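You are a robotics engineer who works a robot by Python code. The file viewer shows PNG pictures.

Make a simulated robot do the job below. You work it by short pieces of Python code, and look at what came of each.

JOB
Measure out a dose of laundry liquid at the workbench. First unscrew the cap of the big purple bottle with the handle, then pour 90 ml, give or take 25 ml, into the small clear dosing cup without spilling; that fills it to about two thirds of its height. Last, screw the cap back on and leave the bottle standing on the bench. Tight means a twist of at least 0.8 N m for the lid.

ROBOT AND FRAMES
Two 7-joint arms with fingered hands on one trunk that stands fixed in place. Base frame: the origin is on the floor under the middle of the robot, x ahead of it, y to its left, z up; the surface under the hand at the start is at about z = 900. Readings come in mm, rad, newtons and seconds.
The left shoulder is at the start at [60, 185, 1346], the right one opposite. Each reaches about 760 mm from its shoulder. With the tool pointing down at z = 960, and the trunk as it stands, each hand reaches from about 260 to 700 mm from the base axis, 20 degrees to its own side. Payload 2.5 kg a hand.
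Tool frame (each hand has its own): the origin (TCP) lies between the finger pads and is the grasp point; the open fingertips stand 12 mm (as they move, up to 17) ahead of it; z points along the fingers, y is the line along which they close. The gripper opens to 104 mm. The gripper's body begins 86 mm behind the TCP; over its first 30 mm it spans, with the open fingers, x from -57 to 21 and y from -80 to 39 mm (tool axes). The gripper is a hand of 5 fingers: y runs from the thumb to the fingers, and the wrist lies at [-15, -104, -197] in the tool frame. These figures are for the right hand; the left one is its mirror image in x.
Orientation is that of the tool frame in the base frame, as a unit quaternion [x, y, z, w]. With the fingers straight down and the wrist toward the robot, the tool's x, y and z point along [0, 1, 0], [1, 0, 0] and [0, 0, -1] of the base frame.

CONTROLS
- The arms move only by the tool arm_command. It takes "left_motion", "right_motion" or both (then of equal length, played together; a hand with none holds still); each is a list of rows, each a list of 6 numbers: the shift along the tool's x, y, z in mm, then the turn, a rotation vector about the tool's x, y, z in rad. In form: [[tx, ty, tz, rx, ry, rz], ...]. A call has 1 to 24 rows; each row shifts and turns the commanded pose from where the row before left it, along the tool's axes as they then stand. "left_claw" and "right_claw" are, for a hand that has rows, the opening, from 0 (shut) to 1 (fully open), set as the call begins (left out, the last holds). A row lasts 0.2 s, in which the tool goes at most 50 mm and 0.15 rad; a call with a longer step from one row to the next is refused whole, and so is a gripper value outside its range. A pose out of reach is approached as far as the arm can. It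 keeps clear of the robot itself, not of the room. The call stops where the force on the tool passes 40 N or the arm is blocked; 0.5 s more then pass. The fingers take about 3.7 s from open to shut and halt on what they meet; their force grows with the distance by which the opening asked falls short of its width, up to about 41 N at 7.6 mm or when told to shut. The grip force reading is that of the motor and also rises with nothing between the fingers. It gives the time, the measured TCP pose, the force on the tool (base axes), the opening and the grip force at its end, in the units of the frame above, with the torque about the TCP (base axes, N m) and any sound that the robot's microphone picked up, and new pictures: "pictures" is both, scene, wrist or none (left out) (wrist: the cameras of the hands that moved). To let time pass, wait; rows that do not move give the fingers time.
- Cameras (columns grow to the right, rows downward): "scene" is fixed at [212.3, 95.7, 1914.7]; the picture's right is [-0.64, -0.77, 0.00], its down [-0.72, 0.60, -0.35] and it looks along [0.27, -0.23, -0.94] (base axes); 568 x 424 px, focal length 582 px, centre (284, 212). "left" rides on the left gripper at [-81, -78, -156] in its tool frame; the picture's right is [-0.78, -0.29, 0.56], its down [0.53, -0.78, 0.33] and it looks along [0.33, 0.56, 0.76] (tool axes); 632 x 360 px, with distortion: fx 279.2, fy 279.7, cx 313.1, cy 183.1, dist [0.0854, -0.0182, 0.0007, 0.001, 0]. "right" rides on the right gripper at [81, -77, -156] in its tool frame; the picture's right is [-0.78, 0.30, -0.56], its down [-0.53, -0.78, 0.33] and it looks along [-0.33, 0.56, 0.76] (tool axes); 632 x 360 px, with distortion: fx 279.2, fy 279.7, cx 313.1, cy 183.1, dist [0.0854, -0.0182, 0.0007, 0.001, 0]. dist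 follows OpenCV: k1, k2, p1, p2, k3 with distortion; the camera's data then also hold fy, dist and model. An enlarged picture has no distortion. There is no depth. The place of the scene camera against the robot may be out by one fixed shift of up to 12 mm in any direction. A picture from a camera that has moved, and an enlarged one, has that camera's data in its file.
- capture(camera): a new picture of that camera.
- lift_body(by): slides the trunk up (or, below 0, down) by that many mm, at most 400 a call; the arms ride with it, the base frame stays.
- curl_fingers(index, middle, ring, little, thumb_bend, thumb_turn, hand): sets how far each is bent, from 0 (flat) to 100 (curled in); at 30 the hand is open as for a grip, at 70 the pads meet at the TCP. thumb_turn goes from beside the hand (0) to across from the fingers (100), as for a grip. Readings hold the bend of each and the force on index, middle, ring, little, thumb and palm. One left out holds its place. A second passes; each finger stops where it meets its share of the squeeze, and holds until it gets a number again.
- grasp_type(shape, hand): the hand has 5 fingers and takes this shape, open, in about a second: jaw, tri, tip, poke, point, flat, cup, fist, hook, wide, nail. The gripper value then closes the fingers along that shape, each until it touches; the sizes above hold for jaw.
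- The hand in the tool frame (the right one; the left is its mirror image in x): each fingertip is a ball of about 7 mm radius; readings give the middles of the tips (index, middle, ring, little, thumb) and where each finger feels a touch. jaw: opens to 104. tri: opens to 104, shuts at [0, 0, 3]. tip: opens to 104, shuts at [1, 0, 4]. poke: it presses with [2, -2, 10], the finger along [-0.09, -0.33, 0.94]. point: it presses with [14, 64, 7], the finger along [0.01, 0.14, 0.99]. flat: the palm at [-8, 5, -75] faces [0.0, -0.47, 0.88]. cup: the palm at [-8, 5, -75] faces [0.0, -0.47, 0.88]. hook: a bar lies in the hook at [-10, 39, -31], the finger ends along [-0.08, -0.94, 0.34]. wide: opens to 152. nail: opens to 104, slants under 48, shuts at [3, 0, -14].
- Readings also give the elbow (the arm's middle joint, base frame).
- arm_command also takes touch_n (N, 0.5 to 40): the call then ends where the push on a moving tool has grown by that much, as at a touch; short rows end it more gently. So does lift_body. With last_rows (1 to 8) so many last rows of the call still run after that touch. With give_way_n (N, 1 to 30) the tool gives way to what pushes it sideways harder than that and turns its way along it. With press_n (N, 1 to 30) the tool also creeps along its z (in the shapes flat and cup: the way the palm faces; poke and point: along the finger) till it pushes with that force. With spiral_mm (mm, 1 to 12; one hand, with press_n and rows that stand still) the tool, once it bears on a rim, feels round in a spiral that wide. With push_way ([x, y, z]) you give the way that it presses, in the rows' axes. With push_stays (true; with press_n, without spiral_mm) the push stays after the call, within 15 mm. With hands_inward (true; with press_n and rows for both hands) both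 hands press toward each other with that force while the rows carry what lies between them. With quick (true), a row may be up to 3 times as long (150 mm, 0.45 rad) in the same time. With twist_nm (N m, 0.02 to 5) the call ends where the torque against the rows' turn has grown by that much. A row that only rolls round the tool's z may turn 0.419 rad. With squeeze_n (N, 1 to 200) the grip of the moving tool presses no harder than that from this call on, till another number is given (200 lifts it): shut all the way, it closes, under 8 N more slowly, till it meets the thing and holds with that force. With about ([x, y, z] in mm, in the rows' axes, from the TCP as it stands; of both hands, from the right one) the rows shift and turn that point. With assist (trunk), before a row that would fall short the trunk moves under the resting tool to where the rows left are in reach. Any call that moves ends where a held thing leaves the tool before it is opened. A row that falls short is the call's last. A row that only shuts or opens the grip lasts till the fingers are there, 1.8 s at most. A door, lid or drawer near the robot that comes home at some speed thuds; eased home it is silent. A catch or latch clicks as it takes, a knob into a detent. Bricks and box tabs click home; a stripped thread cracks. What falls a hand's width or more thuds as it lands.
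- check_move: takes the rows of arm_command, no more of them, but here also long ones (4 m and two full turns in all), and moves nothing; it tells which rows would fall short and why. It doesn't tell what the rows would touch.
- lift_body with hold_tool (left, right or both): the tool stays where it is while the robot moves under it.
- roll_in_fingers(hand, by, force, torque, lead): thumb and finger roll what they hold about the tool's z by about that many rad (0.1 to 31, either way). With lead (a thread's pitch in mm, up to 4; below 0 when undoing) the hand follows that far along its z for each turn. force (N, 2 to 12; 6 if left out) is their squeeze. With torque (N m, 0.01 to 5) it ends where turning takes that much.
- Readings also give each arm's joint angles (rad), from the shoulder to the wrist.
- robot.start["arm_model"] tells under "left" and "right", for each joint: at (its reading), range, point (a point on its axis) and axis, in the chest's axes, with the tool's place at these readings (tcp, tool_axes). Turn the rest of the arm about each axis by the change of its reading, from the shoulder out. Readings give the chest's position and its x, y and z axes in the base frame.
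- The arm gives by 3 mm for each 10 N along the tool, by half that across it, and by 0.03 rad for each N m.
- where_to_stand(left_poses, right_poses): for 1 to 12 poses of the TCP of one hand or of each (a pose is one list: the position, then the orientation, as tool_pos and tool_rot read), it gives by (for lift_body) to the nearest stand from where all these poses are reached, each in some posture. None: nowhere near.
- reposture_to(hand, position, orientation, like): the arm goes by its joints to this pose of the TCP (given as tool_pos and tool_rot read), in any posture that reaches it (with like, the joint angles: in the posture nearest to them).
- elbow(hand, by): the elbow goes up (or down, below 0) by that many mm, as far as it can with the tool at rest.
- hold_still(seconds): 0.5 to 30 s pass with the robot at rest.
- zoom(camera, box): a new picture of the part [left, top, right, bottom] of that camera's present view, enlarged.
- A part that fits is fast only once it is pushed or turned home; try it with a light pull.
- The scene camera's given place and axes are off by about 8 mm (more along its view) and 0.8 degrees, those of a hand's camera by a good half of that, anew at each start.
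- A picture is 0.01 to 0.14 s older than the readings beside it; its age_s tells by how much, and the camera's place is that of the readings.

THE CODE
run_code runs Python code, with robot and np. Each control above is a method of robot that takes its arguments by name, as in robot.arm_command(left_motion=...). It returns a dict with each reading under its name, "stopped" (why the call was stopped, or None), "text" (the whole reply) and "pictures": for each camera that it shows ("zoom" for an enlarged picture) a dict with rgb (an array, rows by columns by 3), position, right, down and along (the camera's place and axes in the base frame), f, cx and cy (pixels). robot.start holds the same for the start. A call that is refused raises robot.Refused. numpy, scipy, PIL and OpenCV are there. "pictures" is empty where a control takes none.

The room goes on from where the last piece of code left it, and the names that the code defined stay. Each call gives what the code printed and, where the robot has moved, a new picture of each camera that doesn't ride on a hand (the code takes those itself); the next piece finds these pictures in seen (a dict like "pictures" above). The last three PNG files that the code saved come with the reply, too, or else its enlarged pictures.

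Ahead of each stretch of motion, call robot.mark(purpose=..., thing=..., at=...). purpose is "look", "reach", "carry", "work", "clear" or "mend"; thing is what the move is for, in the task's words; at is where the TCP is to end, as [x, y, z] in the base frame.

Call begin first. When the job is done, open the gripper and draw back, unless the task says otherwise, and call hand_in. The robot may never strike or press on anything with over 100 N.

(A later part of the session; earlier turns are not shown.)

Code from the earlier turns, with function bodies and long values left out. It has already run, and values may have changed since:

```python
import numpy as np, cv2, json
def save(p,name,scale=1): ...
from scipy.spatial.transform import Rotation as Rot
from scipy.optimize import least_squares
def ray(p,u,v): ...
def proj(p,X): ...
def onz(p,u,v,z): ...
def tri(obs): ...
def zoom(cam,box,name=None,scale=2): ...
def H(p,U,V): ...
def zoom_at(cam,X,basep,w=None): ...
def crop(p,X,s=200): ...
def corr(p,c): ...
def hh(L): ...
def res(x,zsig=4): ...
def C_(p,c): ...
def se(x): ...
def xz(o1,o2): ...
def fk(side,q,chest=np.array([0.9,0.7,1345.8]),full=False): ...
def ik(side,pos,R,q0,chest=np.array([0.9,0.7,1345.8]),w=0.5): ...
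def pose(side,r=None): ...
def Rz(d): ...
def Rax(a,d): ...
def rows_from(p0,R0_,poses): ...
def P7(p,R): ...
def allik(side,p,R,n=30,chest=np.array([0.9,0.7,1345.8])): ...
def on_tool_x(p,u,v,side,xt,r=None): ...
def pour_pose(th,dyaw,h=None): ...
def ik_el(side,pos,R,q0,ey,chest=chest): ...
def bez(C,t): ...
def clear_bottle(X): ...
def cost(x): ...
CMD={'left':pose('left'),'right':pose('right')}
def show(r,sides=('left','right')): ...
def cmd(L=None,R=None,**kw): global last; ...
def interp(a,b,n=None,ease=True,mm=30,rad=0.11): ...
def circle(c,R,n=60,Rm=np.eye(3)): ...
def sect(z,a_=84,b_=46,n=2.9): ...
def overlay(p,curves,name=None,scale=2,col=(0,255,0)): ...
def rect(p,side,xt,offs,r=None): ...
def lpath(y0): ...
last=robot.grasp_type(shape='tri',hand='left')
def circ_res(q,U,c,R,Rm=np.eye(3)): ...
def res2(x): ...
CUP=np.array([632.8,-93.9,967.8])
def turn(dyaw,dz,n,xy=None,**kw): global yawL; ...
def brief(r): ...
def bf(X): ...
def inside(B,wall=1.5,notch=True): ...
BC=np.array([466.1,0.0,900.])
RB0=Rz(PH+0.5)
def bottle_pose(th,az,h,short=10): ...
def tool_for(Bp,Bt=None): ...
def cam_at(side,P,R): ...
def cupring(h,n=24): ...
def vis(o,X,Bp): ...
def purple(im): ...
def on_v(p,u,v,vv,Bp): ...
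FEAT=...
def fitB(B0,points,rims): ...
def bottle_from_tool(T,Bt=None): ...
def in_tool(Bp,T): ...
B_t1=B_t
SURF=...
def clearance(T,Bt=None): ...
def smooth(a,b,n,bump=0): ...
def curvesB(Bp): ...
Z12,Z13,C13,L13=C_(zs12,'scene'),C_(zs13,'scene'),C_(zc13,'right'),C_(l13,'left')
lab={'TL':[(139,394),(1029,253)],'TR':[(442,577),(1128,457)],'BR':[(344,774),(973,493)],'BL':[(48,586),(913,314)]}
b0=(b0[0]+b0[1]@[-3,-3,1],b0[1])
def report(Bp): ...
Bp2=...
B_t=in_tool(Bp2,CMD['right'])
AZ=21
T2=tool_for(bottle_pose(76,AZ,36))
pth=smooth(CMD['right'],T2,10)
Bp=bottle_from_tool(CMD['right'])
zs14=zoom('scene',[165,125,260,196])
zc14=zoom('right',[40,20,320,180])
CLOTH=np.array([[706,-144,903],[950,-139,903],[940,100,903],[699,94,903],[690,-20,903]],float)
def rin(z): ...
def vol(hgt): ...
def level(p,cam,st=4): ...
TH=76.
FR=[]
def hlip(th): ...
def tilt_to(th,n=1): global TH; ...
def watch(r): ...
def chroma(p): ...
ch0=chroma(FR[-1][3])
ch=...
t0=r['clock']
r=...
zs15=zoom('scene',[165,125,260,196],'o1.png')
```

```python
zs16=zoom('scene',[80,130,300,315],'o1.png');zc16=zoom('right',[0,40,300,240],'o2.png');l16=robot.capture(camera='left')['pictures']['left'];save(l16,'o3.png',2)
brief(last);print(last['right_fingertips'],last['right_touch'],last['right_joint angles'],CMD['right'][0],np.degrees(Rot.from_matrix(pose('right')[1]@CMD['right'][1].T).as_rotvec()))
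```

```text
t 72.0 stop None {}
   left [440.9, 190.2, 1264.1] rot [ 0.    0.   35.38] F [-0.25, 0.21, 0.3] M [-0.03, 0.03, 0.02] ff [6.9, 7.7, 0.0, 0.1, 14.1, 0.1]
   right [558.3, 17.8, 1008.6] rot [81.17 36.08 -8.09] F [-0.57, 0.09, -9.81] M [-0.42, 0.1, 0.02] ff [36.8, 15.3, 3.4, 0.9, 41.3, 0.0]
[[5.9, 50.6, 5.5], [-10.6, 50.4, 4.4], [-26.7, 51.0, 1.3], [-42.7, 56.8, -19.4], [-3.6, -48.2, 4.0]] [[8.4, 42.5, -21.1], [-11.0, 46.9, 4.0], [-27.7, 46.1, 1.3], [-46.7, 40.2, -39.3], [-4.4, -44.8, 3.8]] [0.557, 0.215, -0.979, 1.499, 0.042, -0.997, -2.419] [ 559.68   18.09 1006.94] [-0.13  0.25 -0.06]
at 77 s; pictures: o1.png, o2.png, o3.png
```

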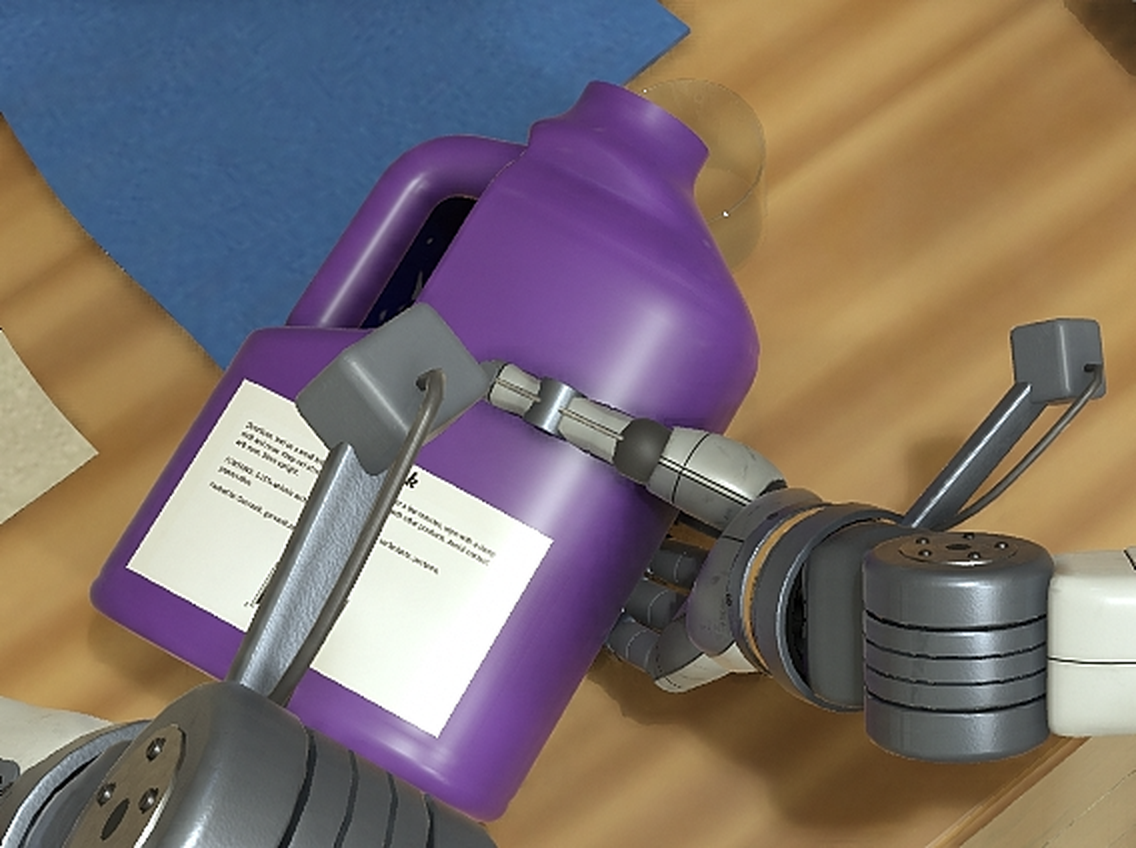

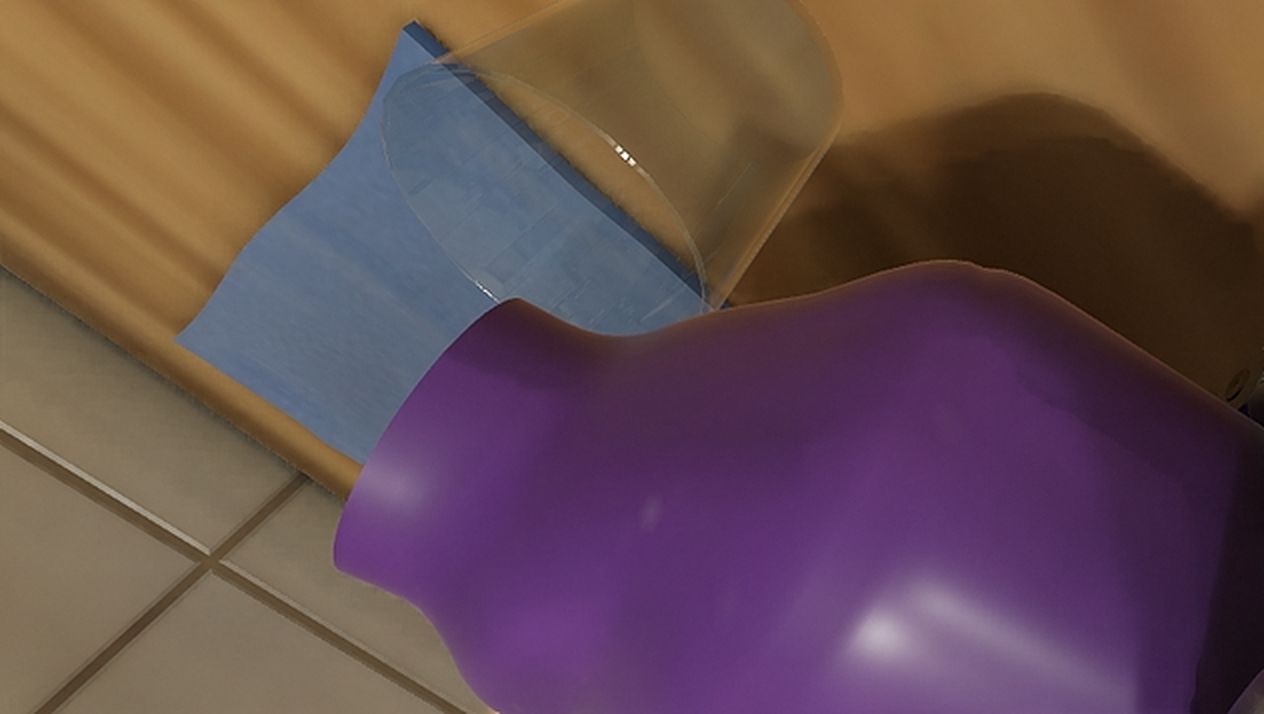

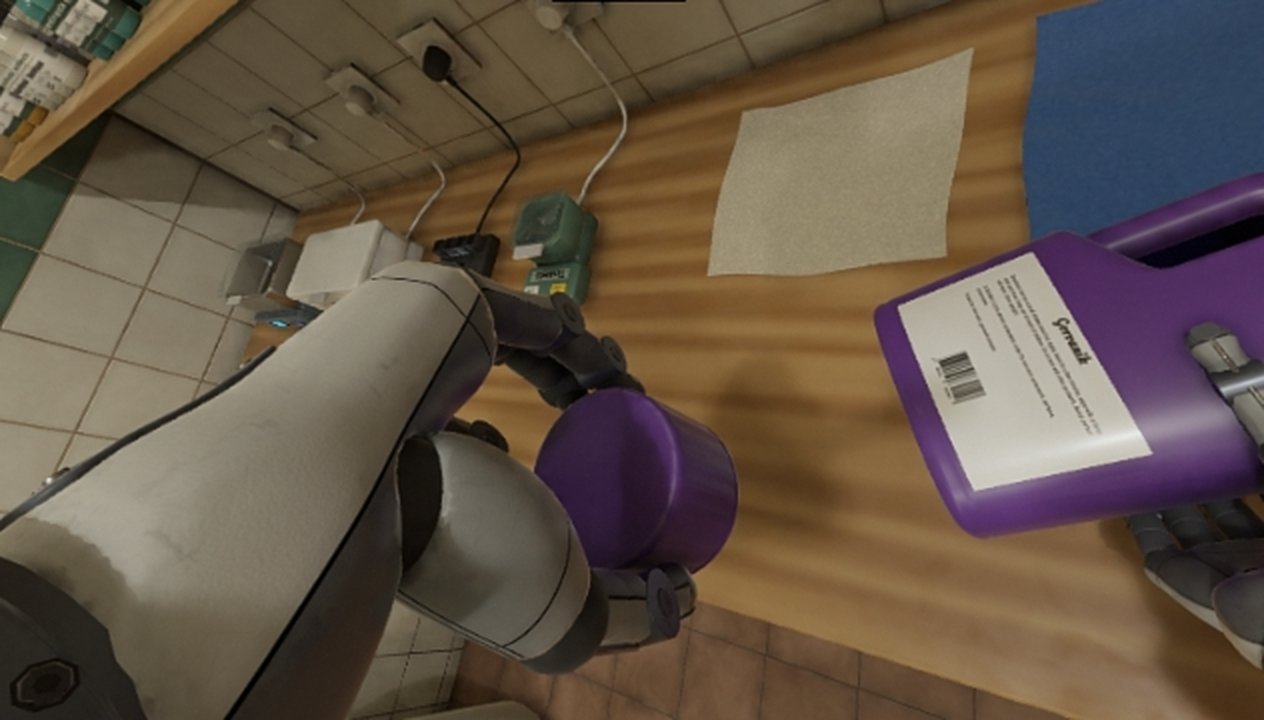

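```python
Z16,Z15,C16=C_(zs16,'scene'),C_(zs15,'scene'),C_(zc16,'right')
b0=bottle_from_tool(CMD['right']); R_=b0[1]@Rax([1,0,0],-2.5); b0=(b0[0]+b0[1]@[0,0,130]-R_@[0,0,130]+[0,0,1],R_)
lab={'TL':(245,379),'TR':(552,541),'BR':(438,738),'BL':(126,568)}
Bp3=fitB(b0,[(n,Z16,*lab[n]) for n in lab],[(Z15,hh([(364,270),(410,276),(500,314),(590,375),(650,430),(667,460)])),(C16,hh([(333,555),(346,500),(390,420),(450,345),(510,299)]))]);report(Bp3)
p=zoom('right',[40,0,320,160],'o2.png')
```

```text
fit [-1.26  1.25 -1.54] [0.26 1.11 1.14] rms 0.6384301002049408
tilt 86.69714784660772 az 22.202522469213562 roll -0.9400359601880526 lip rel cup (side,short,up) [ 1.45 10.98 22.65]
at 80 s; pictures: o2.png
```

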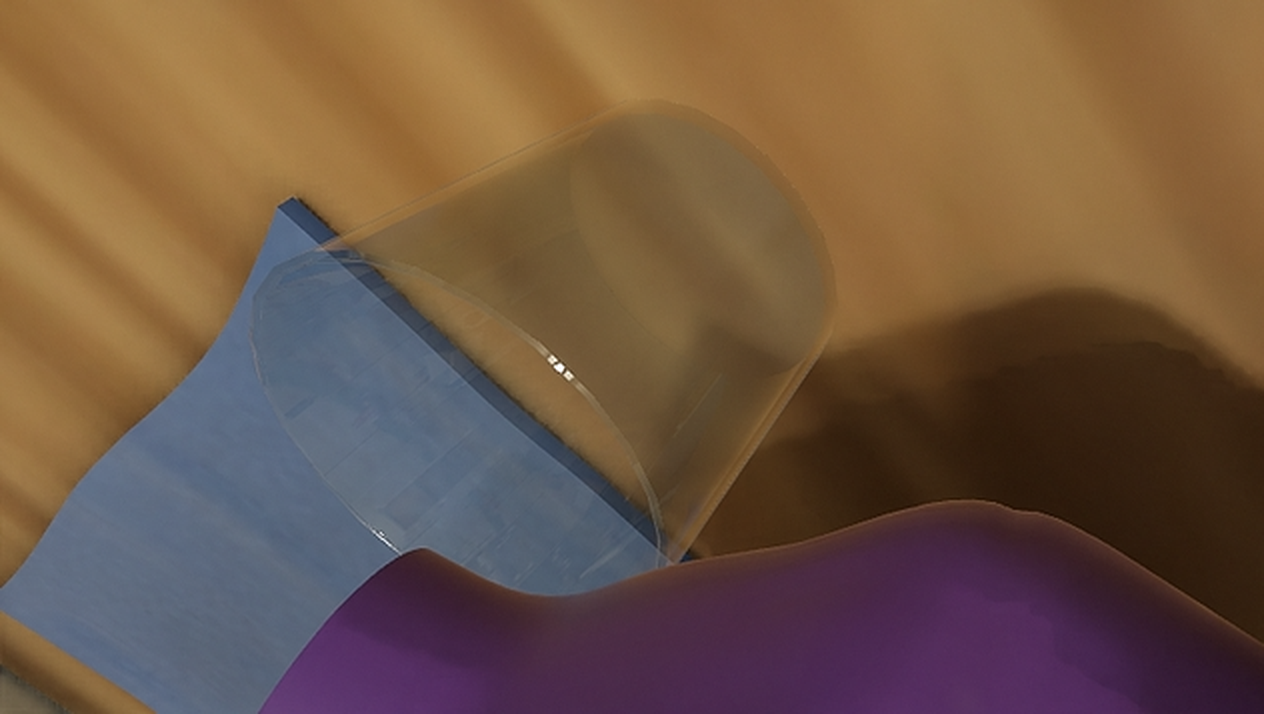

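```python
BOTM=cv2.dilate(cv2.morphologyEx(purple(p['rgb']).astype(np.uint8),cv2.MORPH_OPEN,np.ones((7,7),np.uint8)),np.ones((25,25),np.uint8))
def level(p,cam,st=5):
    q=C_(p,cam); im=cv2.blur(p['rgb'],(3,3))[::st,::st].astype(np.float32); Hh,W=im.shape[:2]
    v,u=np.mgrid[:Hh,:W]*st+0.5
    d=q['along']+((u-q['cx'])/q['f'])[...,None]*q['right']+((v-q['cy'])/q['f'])[...,None]*q['down']; o=q['position']
    hm=np.full((Hh,W),99.)
    for z in np.arange(67,2.9,-1.):
        t=(900+z-o[2])/d[...,2]; hm[np.hypot(o[0]+t*d[...,0]-CUP[0],o[1]+t*d[...,1]-CUP[1])<rin(z)]=z
    r_,g_,b_=im.transpose(2,0,1)
    bad=np.ascontiguousarray(BOTM[::st,::st]) if cam=='right' else ((b_>1.15*g_)&(r_>1.2*g_)).astype(np.uint8)
    cv2.fillPoly(bad,[(proj(q,CLOTH)/st).astype(np.int32)],1); bad=cv2.dilate(bad,np.ones((3,3),np.uint8))>0
    ok=(hm<99)&~bad; teal=(b_>0.76*r_)|(r_<35)
    hs=hm[ok];ts=teal[ok]; cand=np.arange(2,68)
    err=np.array([(ts!=(hs<=c)).sum() for c in cand])
    return float(cand[err.argmin()]),int(ts.sum()),int(ok.sum()),int(err.min())
def watch(r):
    p=zoom('right',[40,0,320,160]); L=level(p,'right'); FR.append((r['clock'],TH,L,p,r['right_force'][2])); print(r['clock'],round(TH,2),L,round(vol(L[0])),r['right_force'][2],r['right_fingertips'][4]); return L
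n0=level(p,'right')[1];print(n0); ch0=chroma(p)
while TH<93:
    r=tilt_to(TH+0.4); L=watch(r); ch=chroma(FR[-1][3])
    if L[1]>n0+14 or r['stopped'] or np.abs(ch-ch0).max()>0.05 or np.mean([f[4] for f in FR[-5:]])>-9.7: break
print(ch)
r=tilt_to(TH); L=watch(r)
if vol(L[0])>15: r=tilt_to(TH-4,2); watch(r)
save(FR[-1][3],'o2.png',2); save(FR[-3][3],'o3.png',2)
```

```text
2
80.8 88.95 (2.0, 3, 1059, 3) 0 -10.5 [-3.6, -48.2, 4.0]
81.5 89.35 (2.0, 2, 1095, 2) 0 -11.0 [-3.6, -48.2, 4.0]
82.2 89.75 (2.0, 1, 1101, 1) 0 -10.8 [-3.6, -48.2, 4.0]
82.9 90.15 (2.0, 0, 1075, 0) 0 -10.5 [-3.9, -48.2, 4.5]
83.5 90.55 (2.0, 2, 1083, 2) 0 -10.1 [-3.9, -48.2, 4.5]
84.2 90.95 (2.0, 2, 1069, 2) 0 -11.2 [-3.9, -48.2, 4.5]
84.9 91.35 (2.0, 69, 1101, 69) 0 -9.4 [-3.9, -48.2, 4.5]
[0.81 0.54]
85.4 91.35 (2.0, 135, 1102, 135) 0 -10.8 [-3.9, -48.2, 4.5]
at 86 s; pictures: scene, o2.png, o3.png
```

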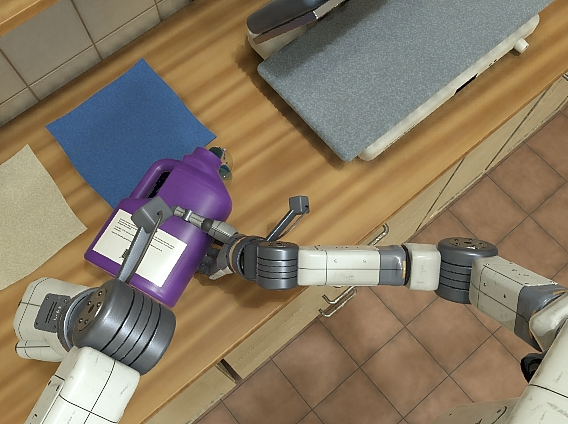

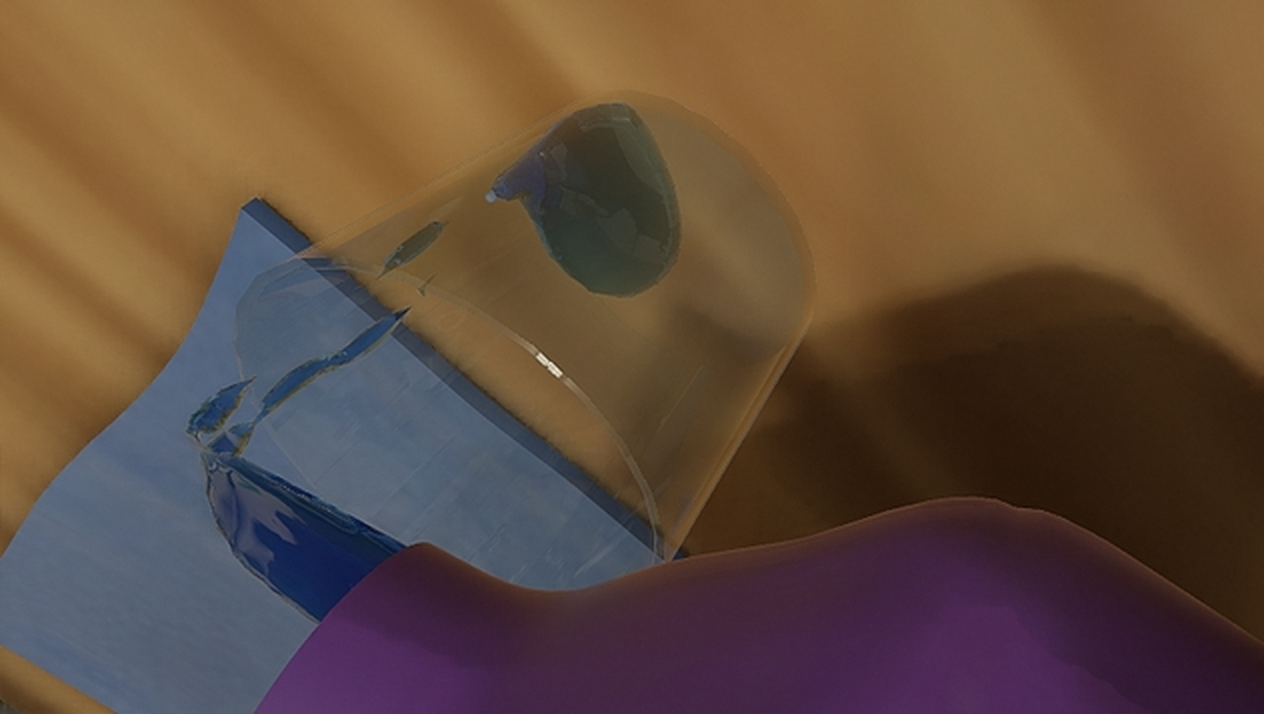

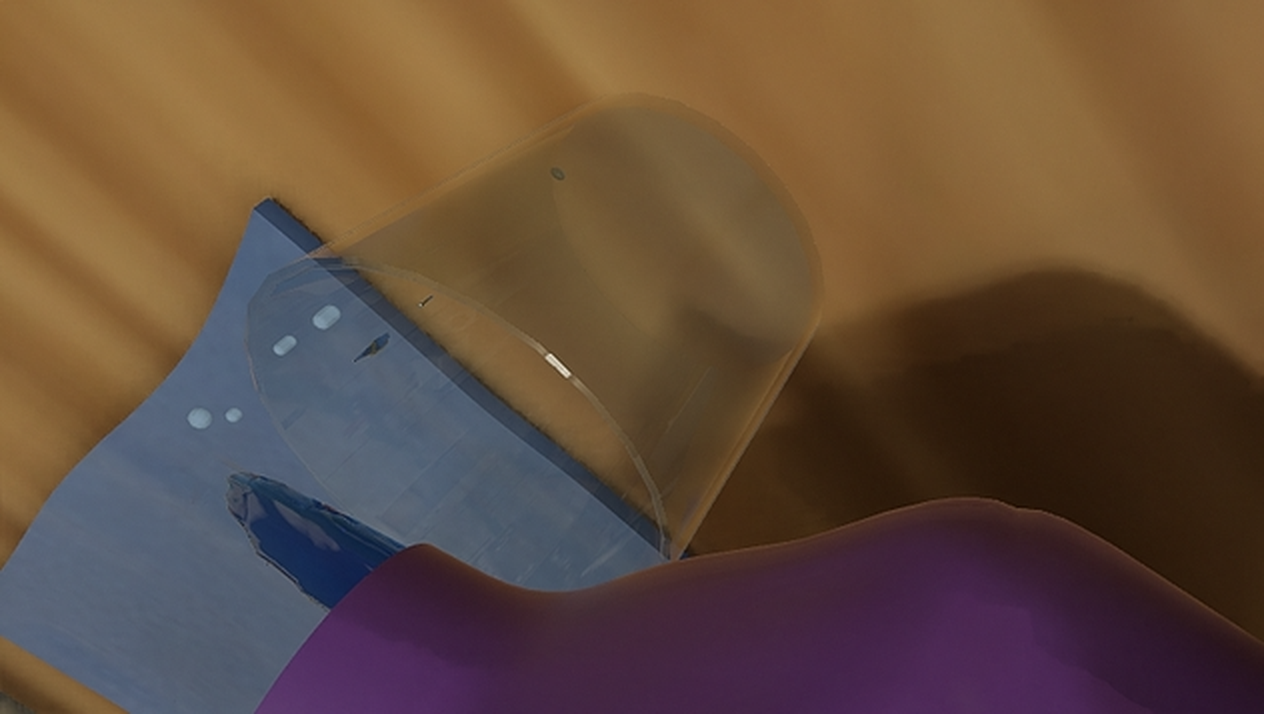

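```python
SHORT=31.
ks=[0.06,0.2,0.4,0.62,0.82,0.95,1.0]
r=cmd(R=[tool_for(bottle_pose(TH-0.6*min(1,k*5),AZ,hlip(TH),10+(SHORT-10)*k)) for k in ks]); TH-=0.6
def tilt_to(th,n=1):
    global TH
    r=cmd(R=[tool_for(bottle_pose(t,AZ,hlip(t),SHORT)) for t in np.linspace(TH,th,n+1)[1:]]); TH=th; return r
L=watch(r)
zs17=zoom('scene',[165,125,260,196])
if vol(L[0])>45 or L[1]>800: r=tilt_to(TH-4,3); watch(r)
save(FR[-1][3],'o2.png',2);save(zs17,'o1.png',2)
```

```text
90.7 90.75 (11.0, 594, 1215, 124) 17 -9.5 [-3.9, -48.2, 4.5]
at 91 s; pictures: scene, o2.png, o1.png
```

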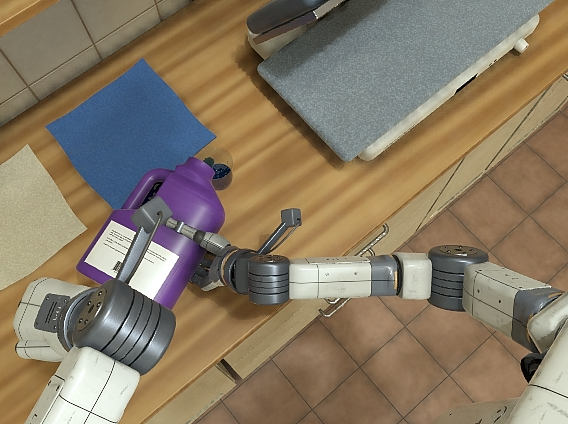

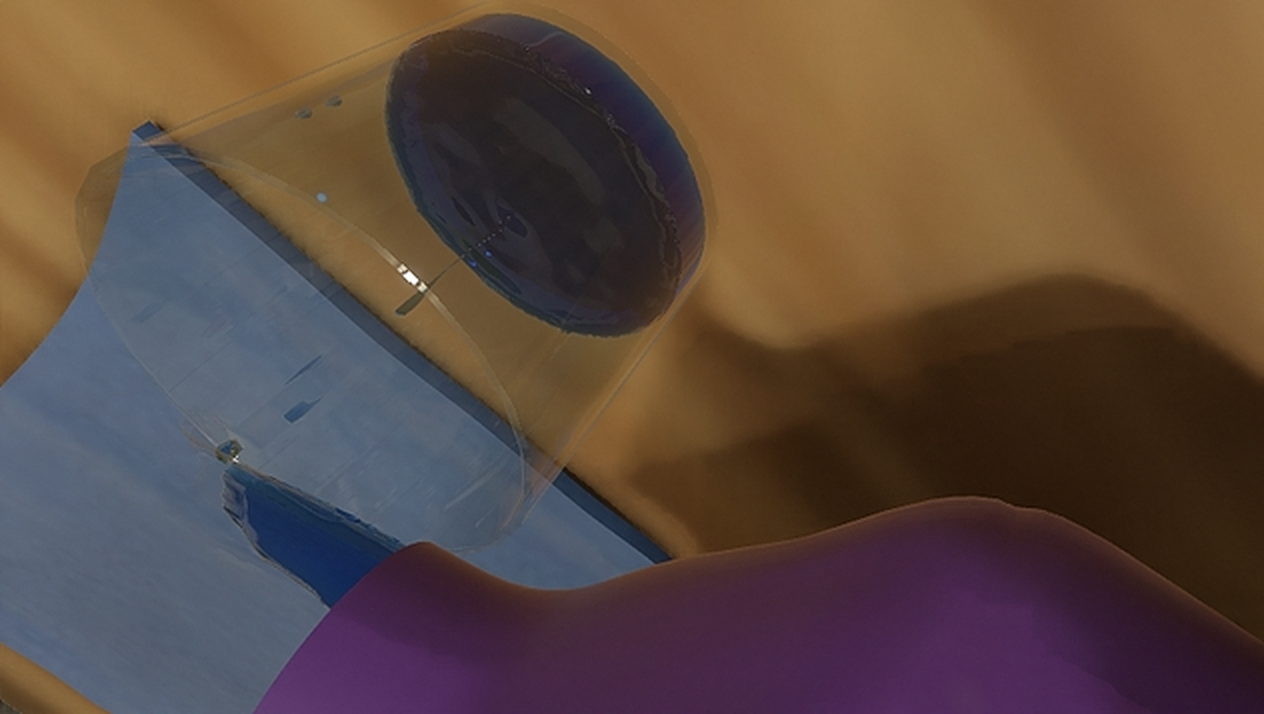

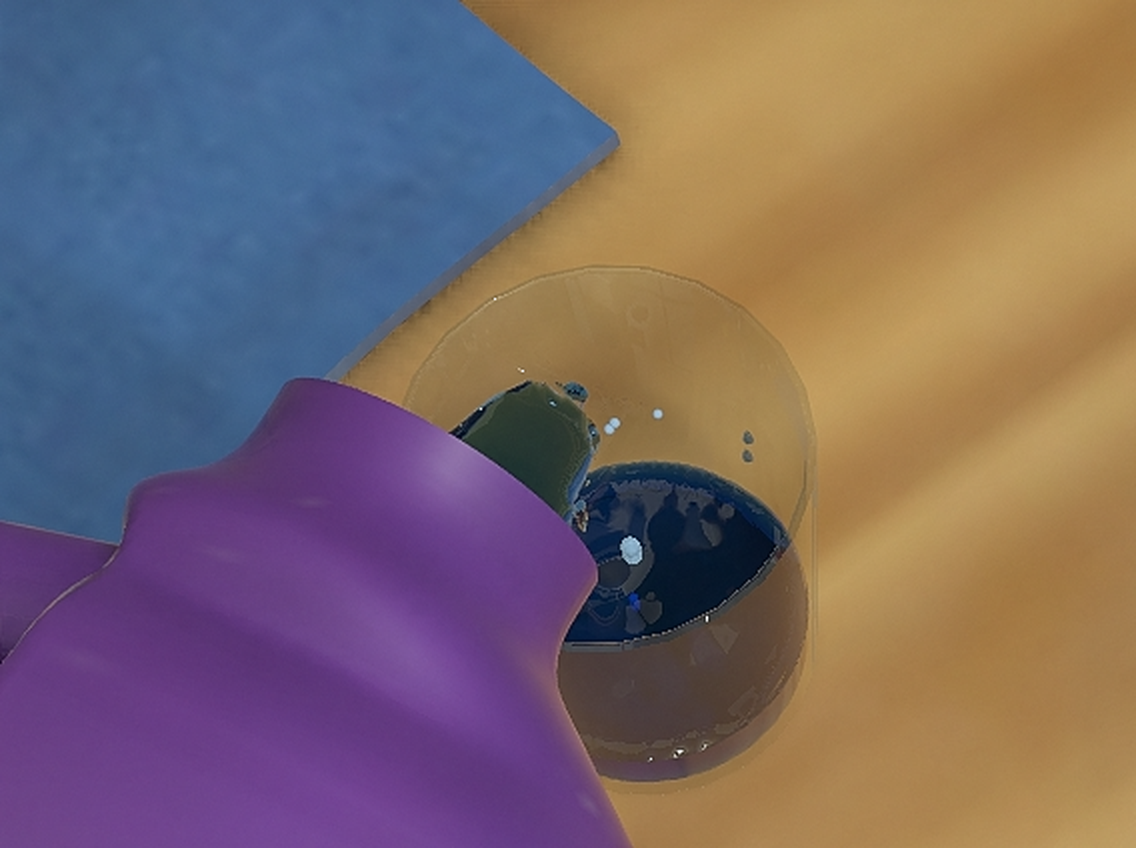

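```python
def level(p,cam,st=5):
    q=C_(p,cam); im=cv2.blur(p['rgb'],(3,3))[::st,::st].astype(np.float32); Hh,W=im.shape[:2]
    v,u=np.mgrid[:Hh,:W]*st+0.5
    d=q['along']+((u-q['cx'])/q['f'])[...,None]*q['right']+((v-q['cy'])/q['f'])[...,None]*q['down']; o=q['position']
    hm=np.full((Hh,W),99.)
    for z in np.arange(67,2.9,-1.):
        t=(900+z-o[2])/d[...,2]; hm[np.hypot(o[0]+t*d[...,0]-CUP[0],o[1]+t*d[...,1]-CUP[1])<rin(z)]=z
    r_,g_,b_=im.transpose(2,0,1)
    bad=np.ascontiguousarray(BOTM[::st,::st]) if cam=='right' else (u<325).astype(np.uint8)
    cv2.fillPoly(bad,[(proj(q,CLOTH)/st).astype(np.int32)],1); bad=cv2.dilate(bad,np.ones((3,3),np.uint8))>0
    ok=(hm<99)&~bad; teal=(b_>0.66*r_)|(r_<35)
    hs=hm[ok];ts=teal[ok]; cand=np.arange(2,68)
    err=np.array([(ts!=(hs<=c)).sum() for c in cand])
    return float(cand[err.argmin()]),int(ts.sum()),int(ok.sum()),int(err.min())
HIST=[]
def gauge(r):
    p=zoom('right',[20,0,300,160]); ps=zoom('scene',[165,125,260,196]); a_,b_=level(p,'right'),level(ps,'scene')
    V=vol(max(a_[0],b_[0])); HIST.append((r['clock'],V,p,ps)); print(r['clock'],round(TH,2),a_,b_,round(V),r['right_force'][2]); return V
r=tilt_to(TH+1.0,2); V=gauge(r); t0=r['clock']
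while True:
    k=max(0,len(HIST)-3); rate=(HIST[-1][1]-HIST[k][1])/max(HIST[-1][0]-HIST[k][0],0.1)
    if V+max(rate,3)*1.0>=88 or r['stopped'] or r['clock']-t0>25: break
    r=tilt_to(min(TH+(0.3 if rate<7 else 0.0),95)); V=gauge(r)
r=tilt_to(TH-5,4); gauge(r)
r=cmd(R=[CMD['right']]*5); gauge(r); brief(r)
save(HIST[-1][2],'o2.png',2);save(HIST[-1][3],'o1.png',2);save(HIST[-3][2],'o3.png',2)
```

```text
93.8 91.75 (15.0, 663, 1218, 137) (13.0, 241, 637, 151) 25 -10.2
94.7 92.05 (18.0, 794, 1247, 81) (17.0, 308, 637, 98) 32 -9.7
95.5 92.05 (21.0, 841, 1247, 94) (19.0, 306, 637, 114) 39 -9.1
96.1 92.05 (23.0, 881, 1244, 93) (22.0, 308, 637, 124) 43 -10.2
96.8 92.05 (26.0, 920, 1249, 94) (24.0, 306, 637, 142) 50 -9.6
97.5 92.05 (28.0, 973, 1247, 91) (27.0, 304, 637, 147) 55 -10.3
98.2 92.05 (30.0, 998, 1247, 105) (29.0, 317, 637, 146) 60 -9.6
98.8 92.35 (32.0, 1013, 1248, 117) (30.0, 321, 637, 149) 64 -9.9
99.4 92.35 (34.0, 1033, 1248, 118) (32.0, 321, 637, 159) 69 -10.1
100.0 92.35 (35.0, 1042, 1248, 128) (33.0, 323, 637, 160) 72 -9.6
101.0 92.65 (38.0, 1051, 1234, 131) (36.0, 329, 637, 168) 79 -9.2
101.8 92.95 (39.0, 1052, 1243, 155) (40.0, 336, 637, 176) 84 -9.9
103.4 87.95 (47.0, 987, 1160, 165) (44.0, 347, 637, 183) 103 -10.1
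104.8 87.95 (46.0, 993, 1157, 154) (43.0, 330, 637, 197) 100 -9.5
t 104.8 stop None {}
   left [440.8, 190.2, 1264.1] rot [ 0.    0.   35.38] F [-0.16, 0.09, -0.16] M [0.03, 0.01, 0.01] ff [7.0, 6.9, 0.0, 0.0, 13.9, 0.1]
   right [552.8, 38.2, 1005.8] rot [80.59 35.56 -8.01] F [0.0, -0.1, -9.64] M [-0.42, 0.15, 0.02] ff [36.4, 15.1, 3.3, 0.8, 41.8, 0.1]
at 105 s; pictures: scene, o2.png, o1.png, o3.png
```

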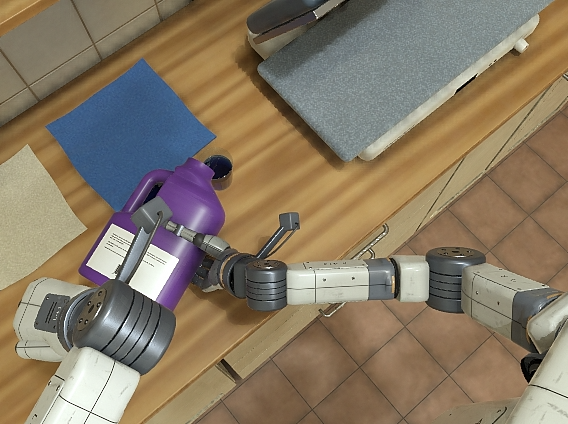

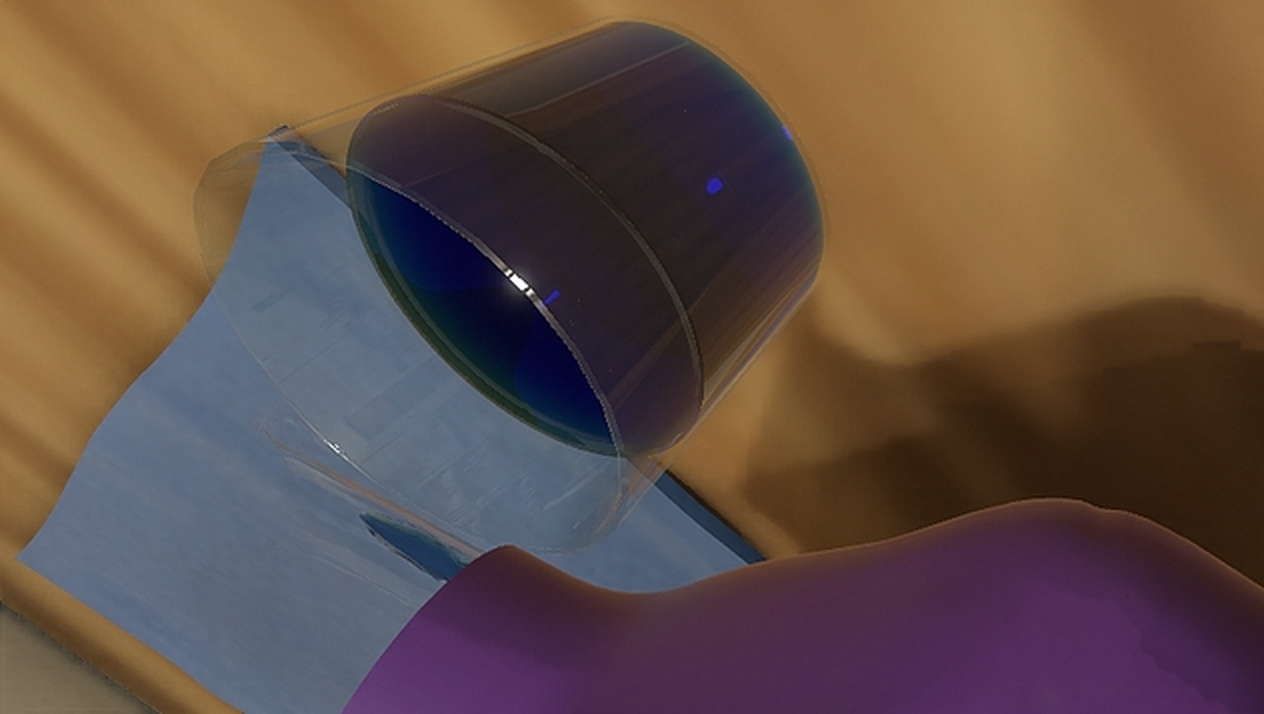

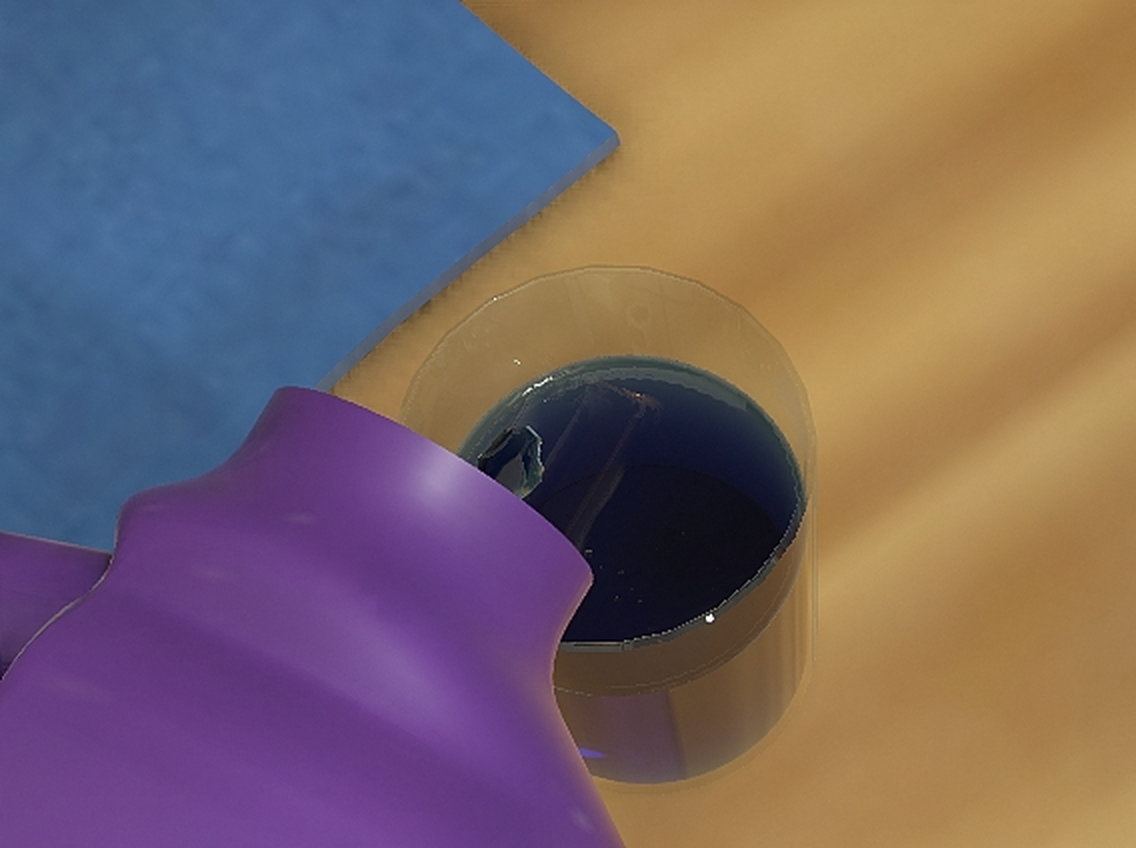

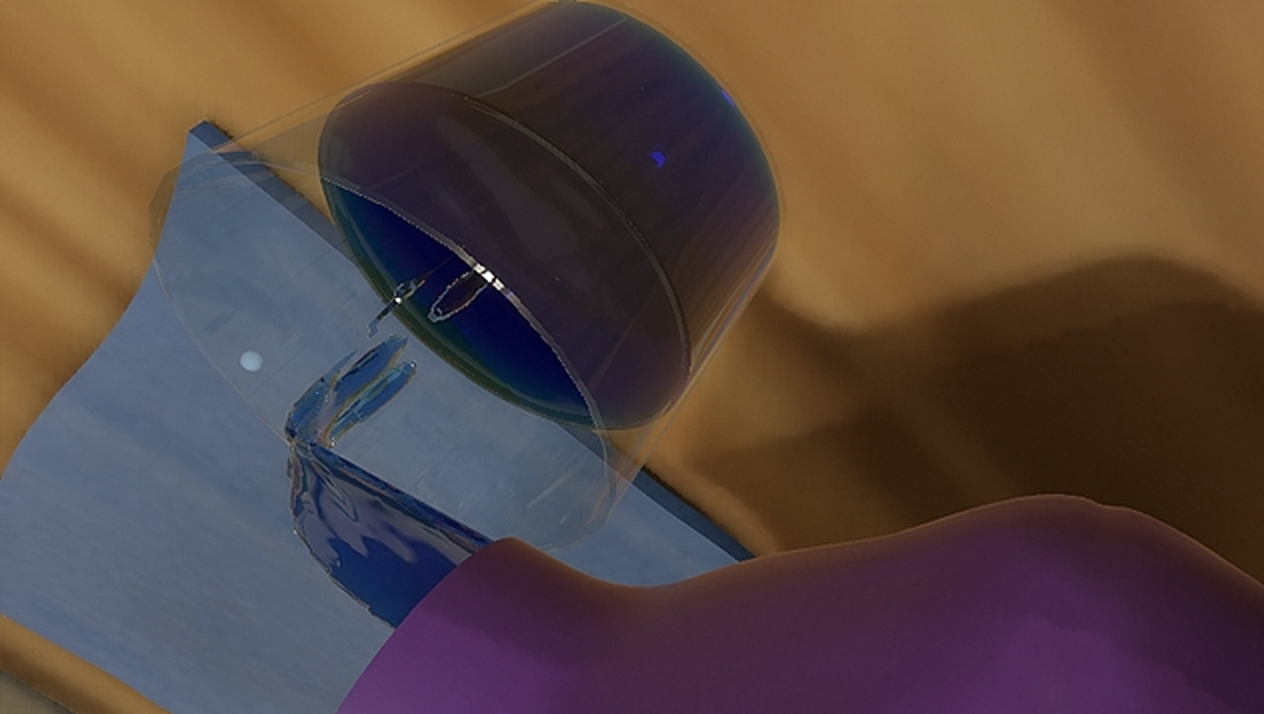

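```python
Zq,Cq=C_(HIST[-1][3],'scene'),C_(HIST[-1][2],'right')
Us=hh([(460,452),(520,390),(630,356),(730,385),(795,460),(750,640),(680,686),(600,694)])
s=least_squares(lambda x:circ_res(Zq,Us,[CUP[0],CUP[1],900+x[0]],x[1]),[44,29]);print('scene level',s.x,vol(s.x[0]),s.fun); lev=s.x[0]
Ur=hh([(346,170),(375,108),(430,94),(540,142),(640,235),(700,360),(590,452),(480,388),(390,285)])
s=least_squares(lambda x:circ_res(Cq,Ur,[CUP[0],CUP[1],900+x[0]],x[1]),[44,29]);print('right level',s.x,vol(s.x[0]))
print('weight before',np.mean([f[4] for f in FR[:40]]))
assert 78<vol(lev)<108
T_up=tool_for((BC+[0,0,18],RB0),B_t1)
T76=tool_for(bottle_pose(76,AZ,38,SHORT))
n=24; t=np.arange(1,n+1)/n; t=0.2*t+0.8*(3*t**2-2*t**3)
a_=CMD['right']; w=Rot.from_matrix(a_[1].T@T_up[1]).as_rotvec()
Pp=bez(np.array([a_[0],a_[0]+[0,-5,15],T_up[0]+[40,15,20],T_up[0]]),t)
pth=[(p_,a_[1]@Rot.from_rotvec(w*k).as_matrix()) for p_,k in zip(Pp,t)]
B_t3=in_tool(Bp3,tool_for(bottle_pose(88.55,AZ,hlip(88.55))))
print([tuple(map(float,clearance(T,B_t3))) for T in pth])
ck=robot.check_move(right_motion=rows_from(*CMD['right'],pth))['text'];print(ck.split('\n')[0])
assert ck.startswith('every') and min(min(clearance(T,B_t3)) for T in pth)>4
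robot.mark(purpose='carry',thing='big purple bottle',at=[float(v) for v in T_up[0]-[0,0,18]])
r=cmd(R=pth);brief(r);print(r['right_fingertips'],r['right_joint angles'])
zs18=zoom('scene',[165,190,305,310],'o1.png');zc18=zoom('right',[0,40,300,240],'o2.png');zs19=zoom('scene',[140,100,300,220],'o3.png')
```

```text
scene level [43.28 28.42] 92.82289385275219 [-0.13 -0.11  0.21  0.03  0.02 -0.29  0.33 -0.04]
right level [46.34 29.12] 100.9052864330887
weight before -10.6625
[(39.8, 25.0), (39.8, 29.6), (39.2, 34.9), (38.9, 40.5), (35.8, 47.5), (31.4, 53.4), (27.2, 58.2), (23.3, 64.8), (19.9, 72.0), (17.3, 79.9), (15.3, 87.6), (14.0, 94.1), (13.4, 98.6), (13.3, 101.9), (13.7, 103.4), (14.3, 104.0), (15.1, 103.1), (16.0, 101.7), (16.8, 100.1), (17.5, 98.0), (17.9, 96.6), (18.0, 94.9), (17.3, 93.0), (16.1, 91.5)]
every row is in reach
t 111.3 stop None {}
   left [440.7, 190.1, 1264.2] rot [ 0.    0.   35.38] F [0.1, 0.6, 0.1] M [0.01, -0.01, -0.02] ff [7.5, 6.7, 0.0, 0.1, 13.6, 0.0]
   right [442.4, -16.3, 1051.5] rot [ 2.76 -3.32 -1.13] F [0.1, 0.1, -8.8] M [-0.08, 0.26, -0.01] ff [29.2, 13.5, 3.0, 4.8, 46.9, 0.0]
[[6.0, 50.2, 4.9], [-11.7, 50.8, 3.7], [-28.2, 51.2, 0.6], [-42.6, 58.6, -20.2], [-7.9, -49.4, 3.8]] [0.534, 0.264, -1.66, 1.548, -1.026, -1.763, -2.791]
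at 112 s; pictures: scene, o1.png, o2.png, o3.png
```

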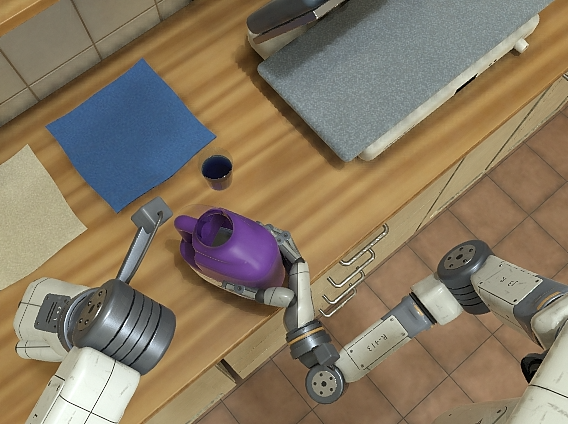

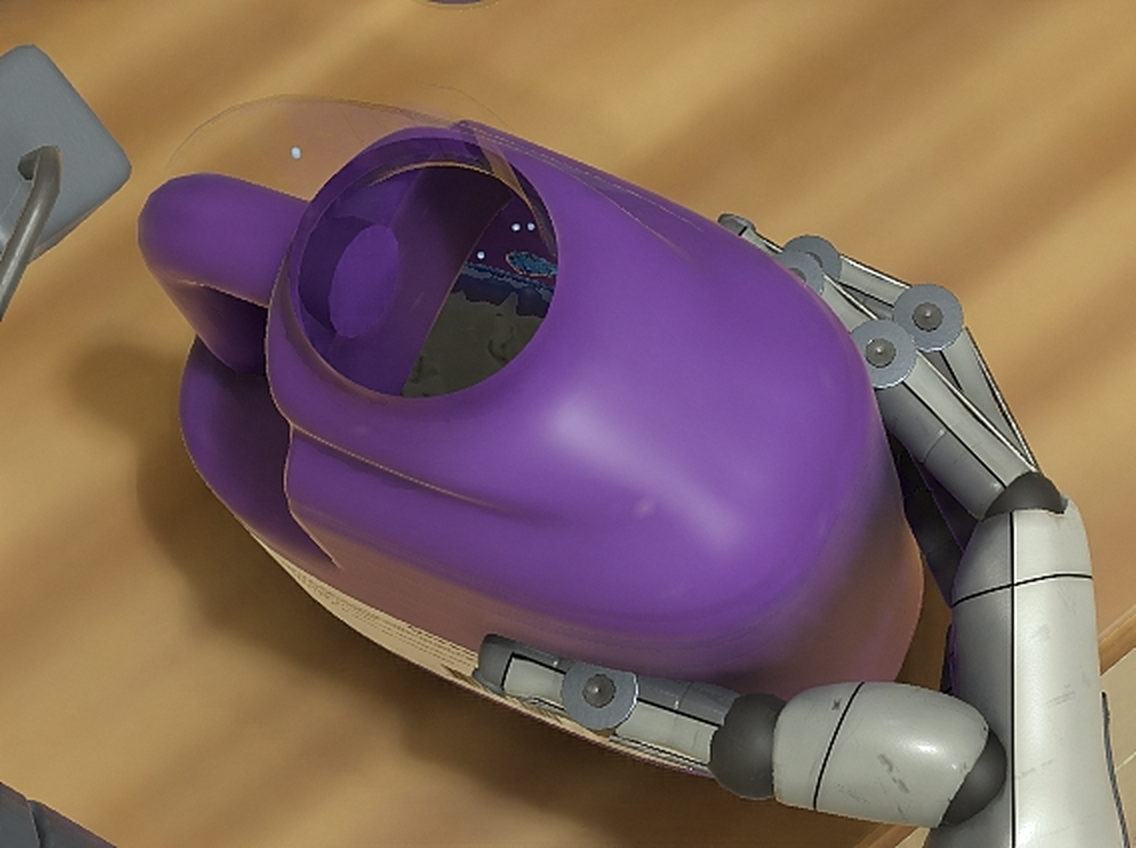

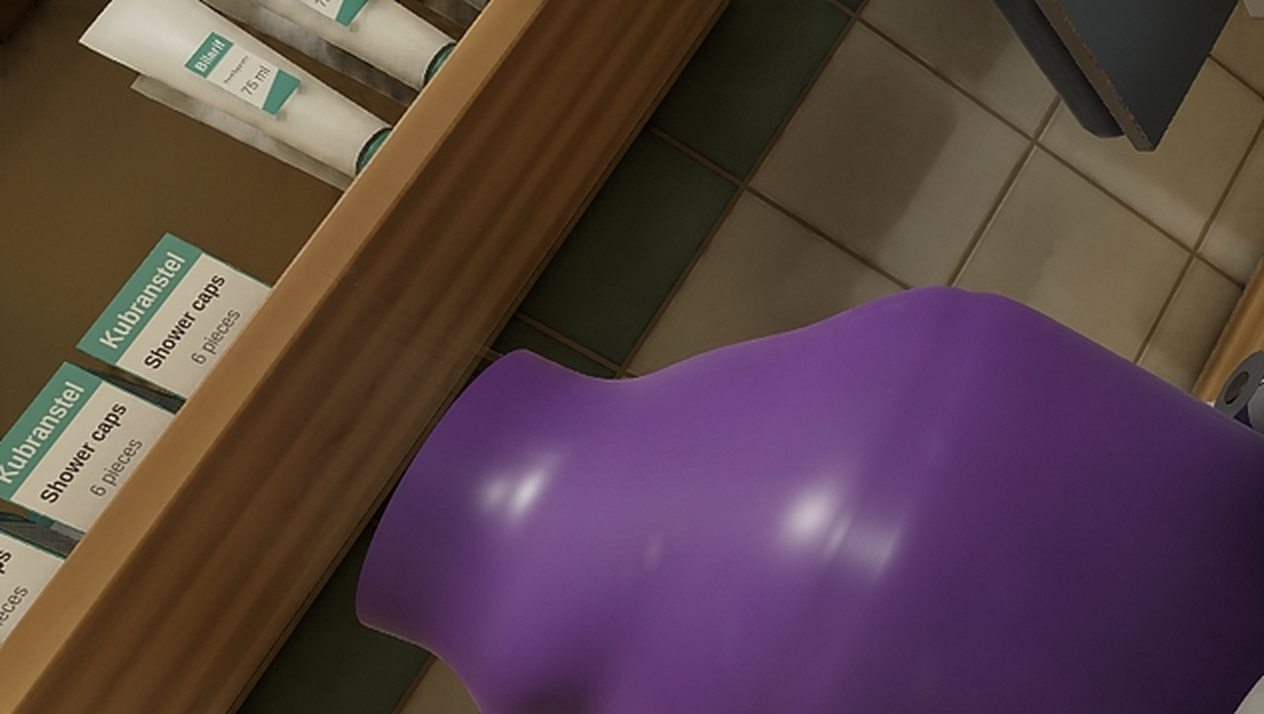

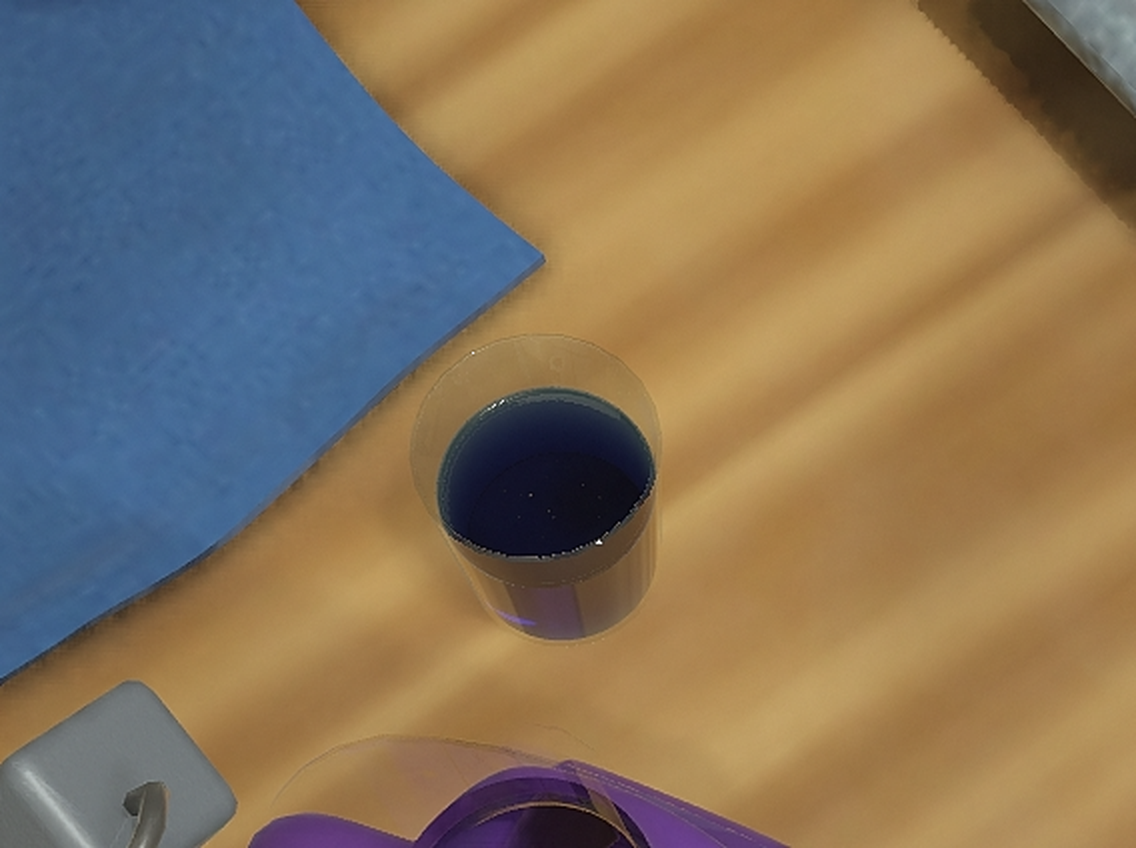

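```python
Z18,C18=C_(zs18,'scene'),C_(zc18,'right')
b0=bottle_from_tool(CMD['right'],B_t1); R_=b0[1]@Rax([1,0,0],-4)@Rax([0,1,0],3); b0=(b0[0]+b0[1]@[0,0,130]-R_@[0,0,130]+[0,0,-3],R_)
Bp4=fitB(b0,[('notch',Z18,342,571),('ntop',Z18,293,425),('barL',Z18,438,671)],[(Z18,hh([(298,275),(330,190),(430,138),(525,178),(560,265),(515,355),(420,398),(330,360)])),(C18,hh([(356,600),(368,535),(410,455),(465,385),(515,350)]))])
print(Bp4[0],np.degrees(Rot.from_matrix(RB0.T@Bp4[1]).as_rotvec()),(Bp4[0]+SURF@Bp4[1].T)[:,2].min())
zc20=zoom('right',[0,40,300,240]);zs20=zoom('scene',[165,190,305,310])
overlay(C_(zs20,'scene'),curvesB(Bp4)+[Bp4[0]+sect(4)@Bp4[1].T],'o1.png');overlay(C_(zc20,'right'),curvesB(Bp4),'o2.png');
```

```text
fit [ 0.94 -1.84  0.68] [ 1.75 -0.63 -1.16] rms 0.4939784318449763
[467.1   -9.12 915.88] [-2.79  1.6  -1.28] 912.3042279696442
at 112 s; pictures: o1.png, o2.png
```

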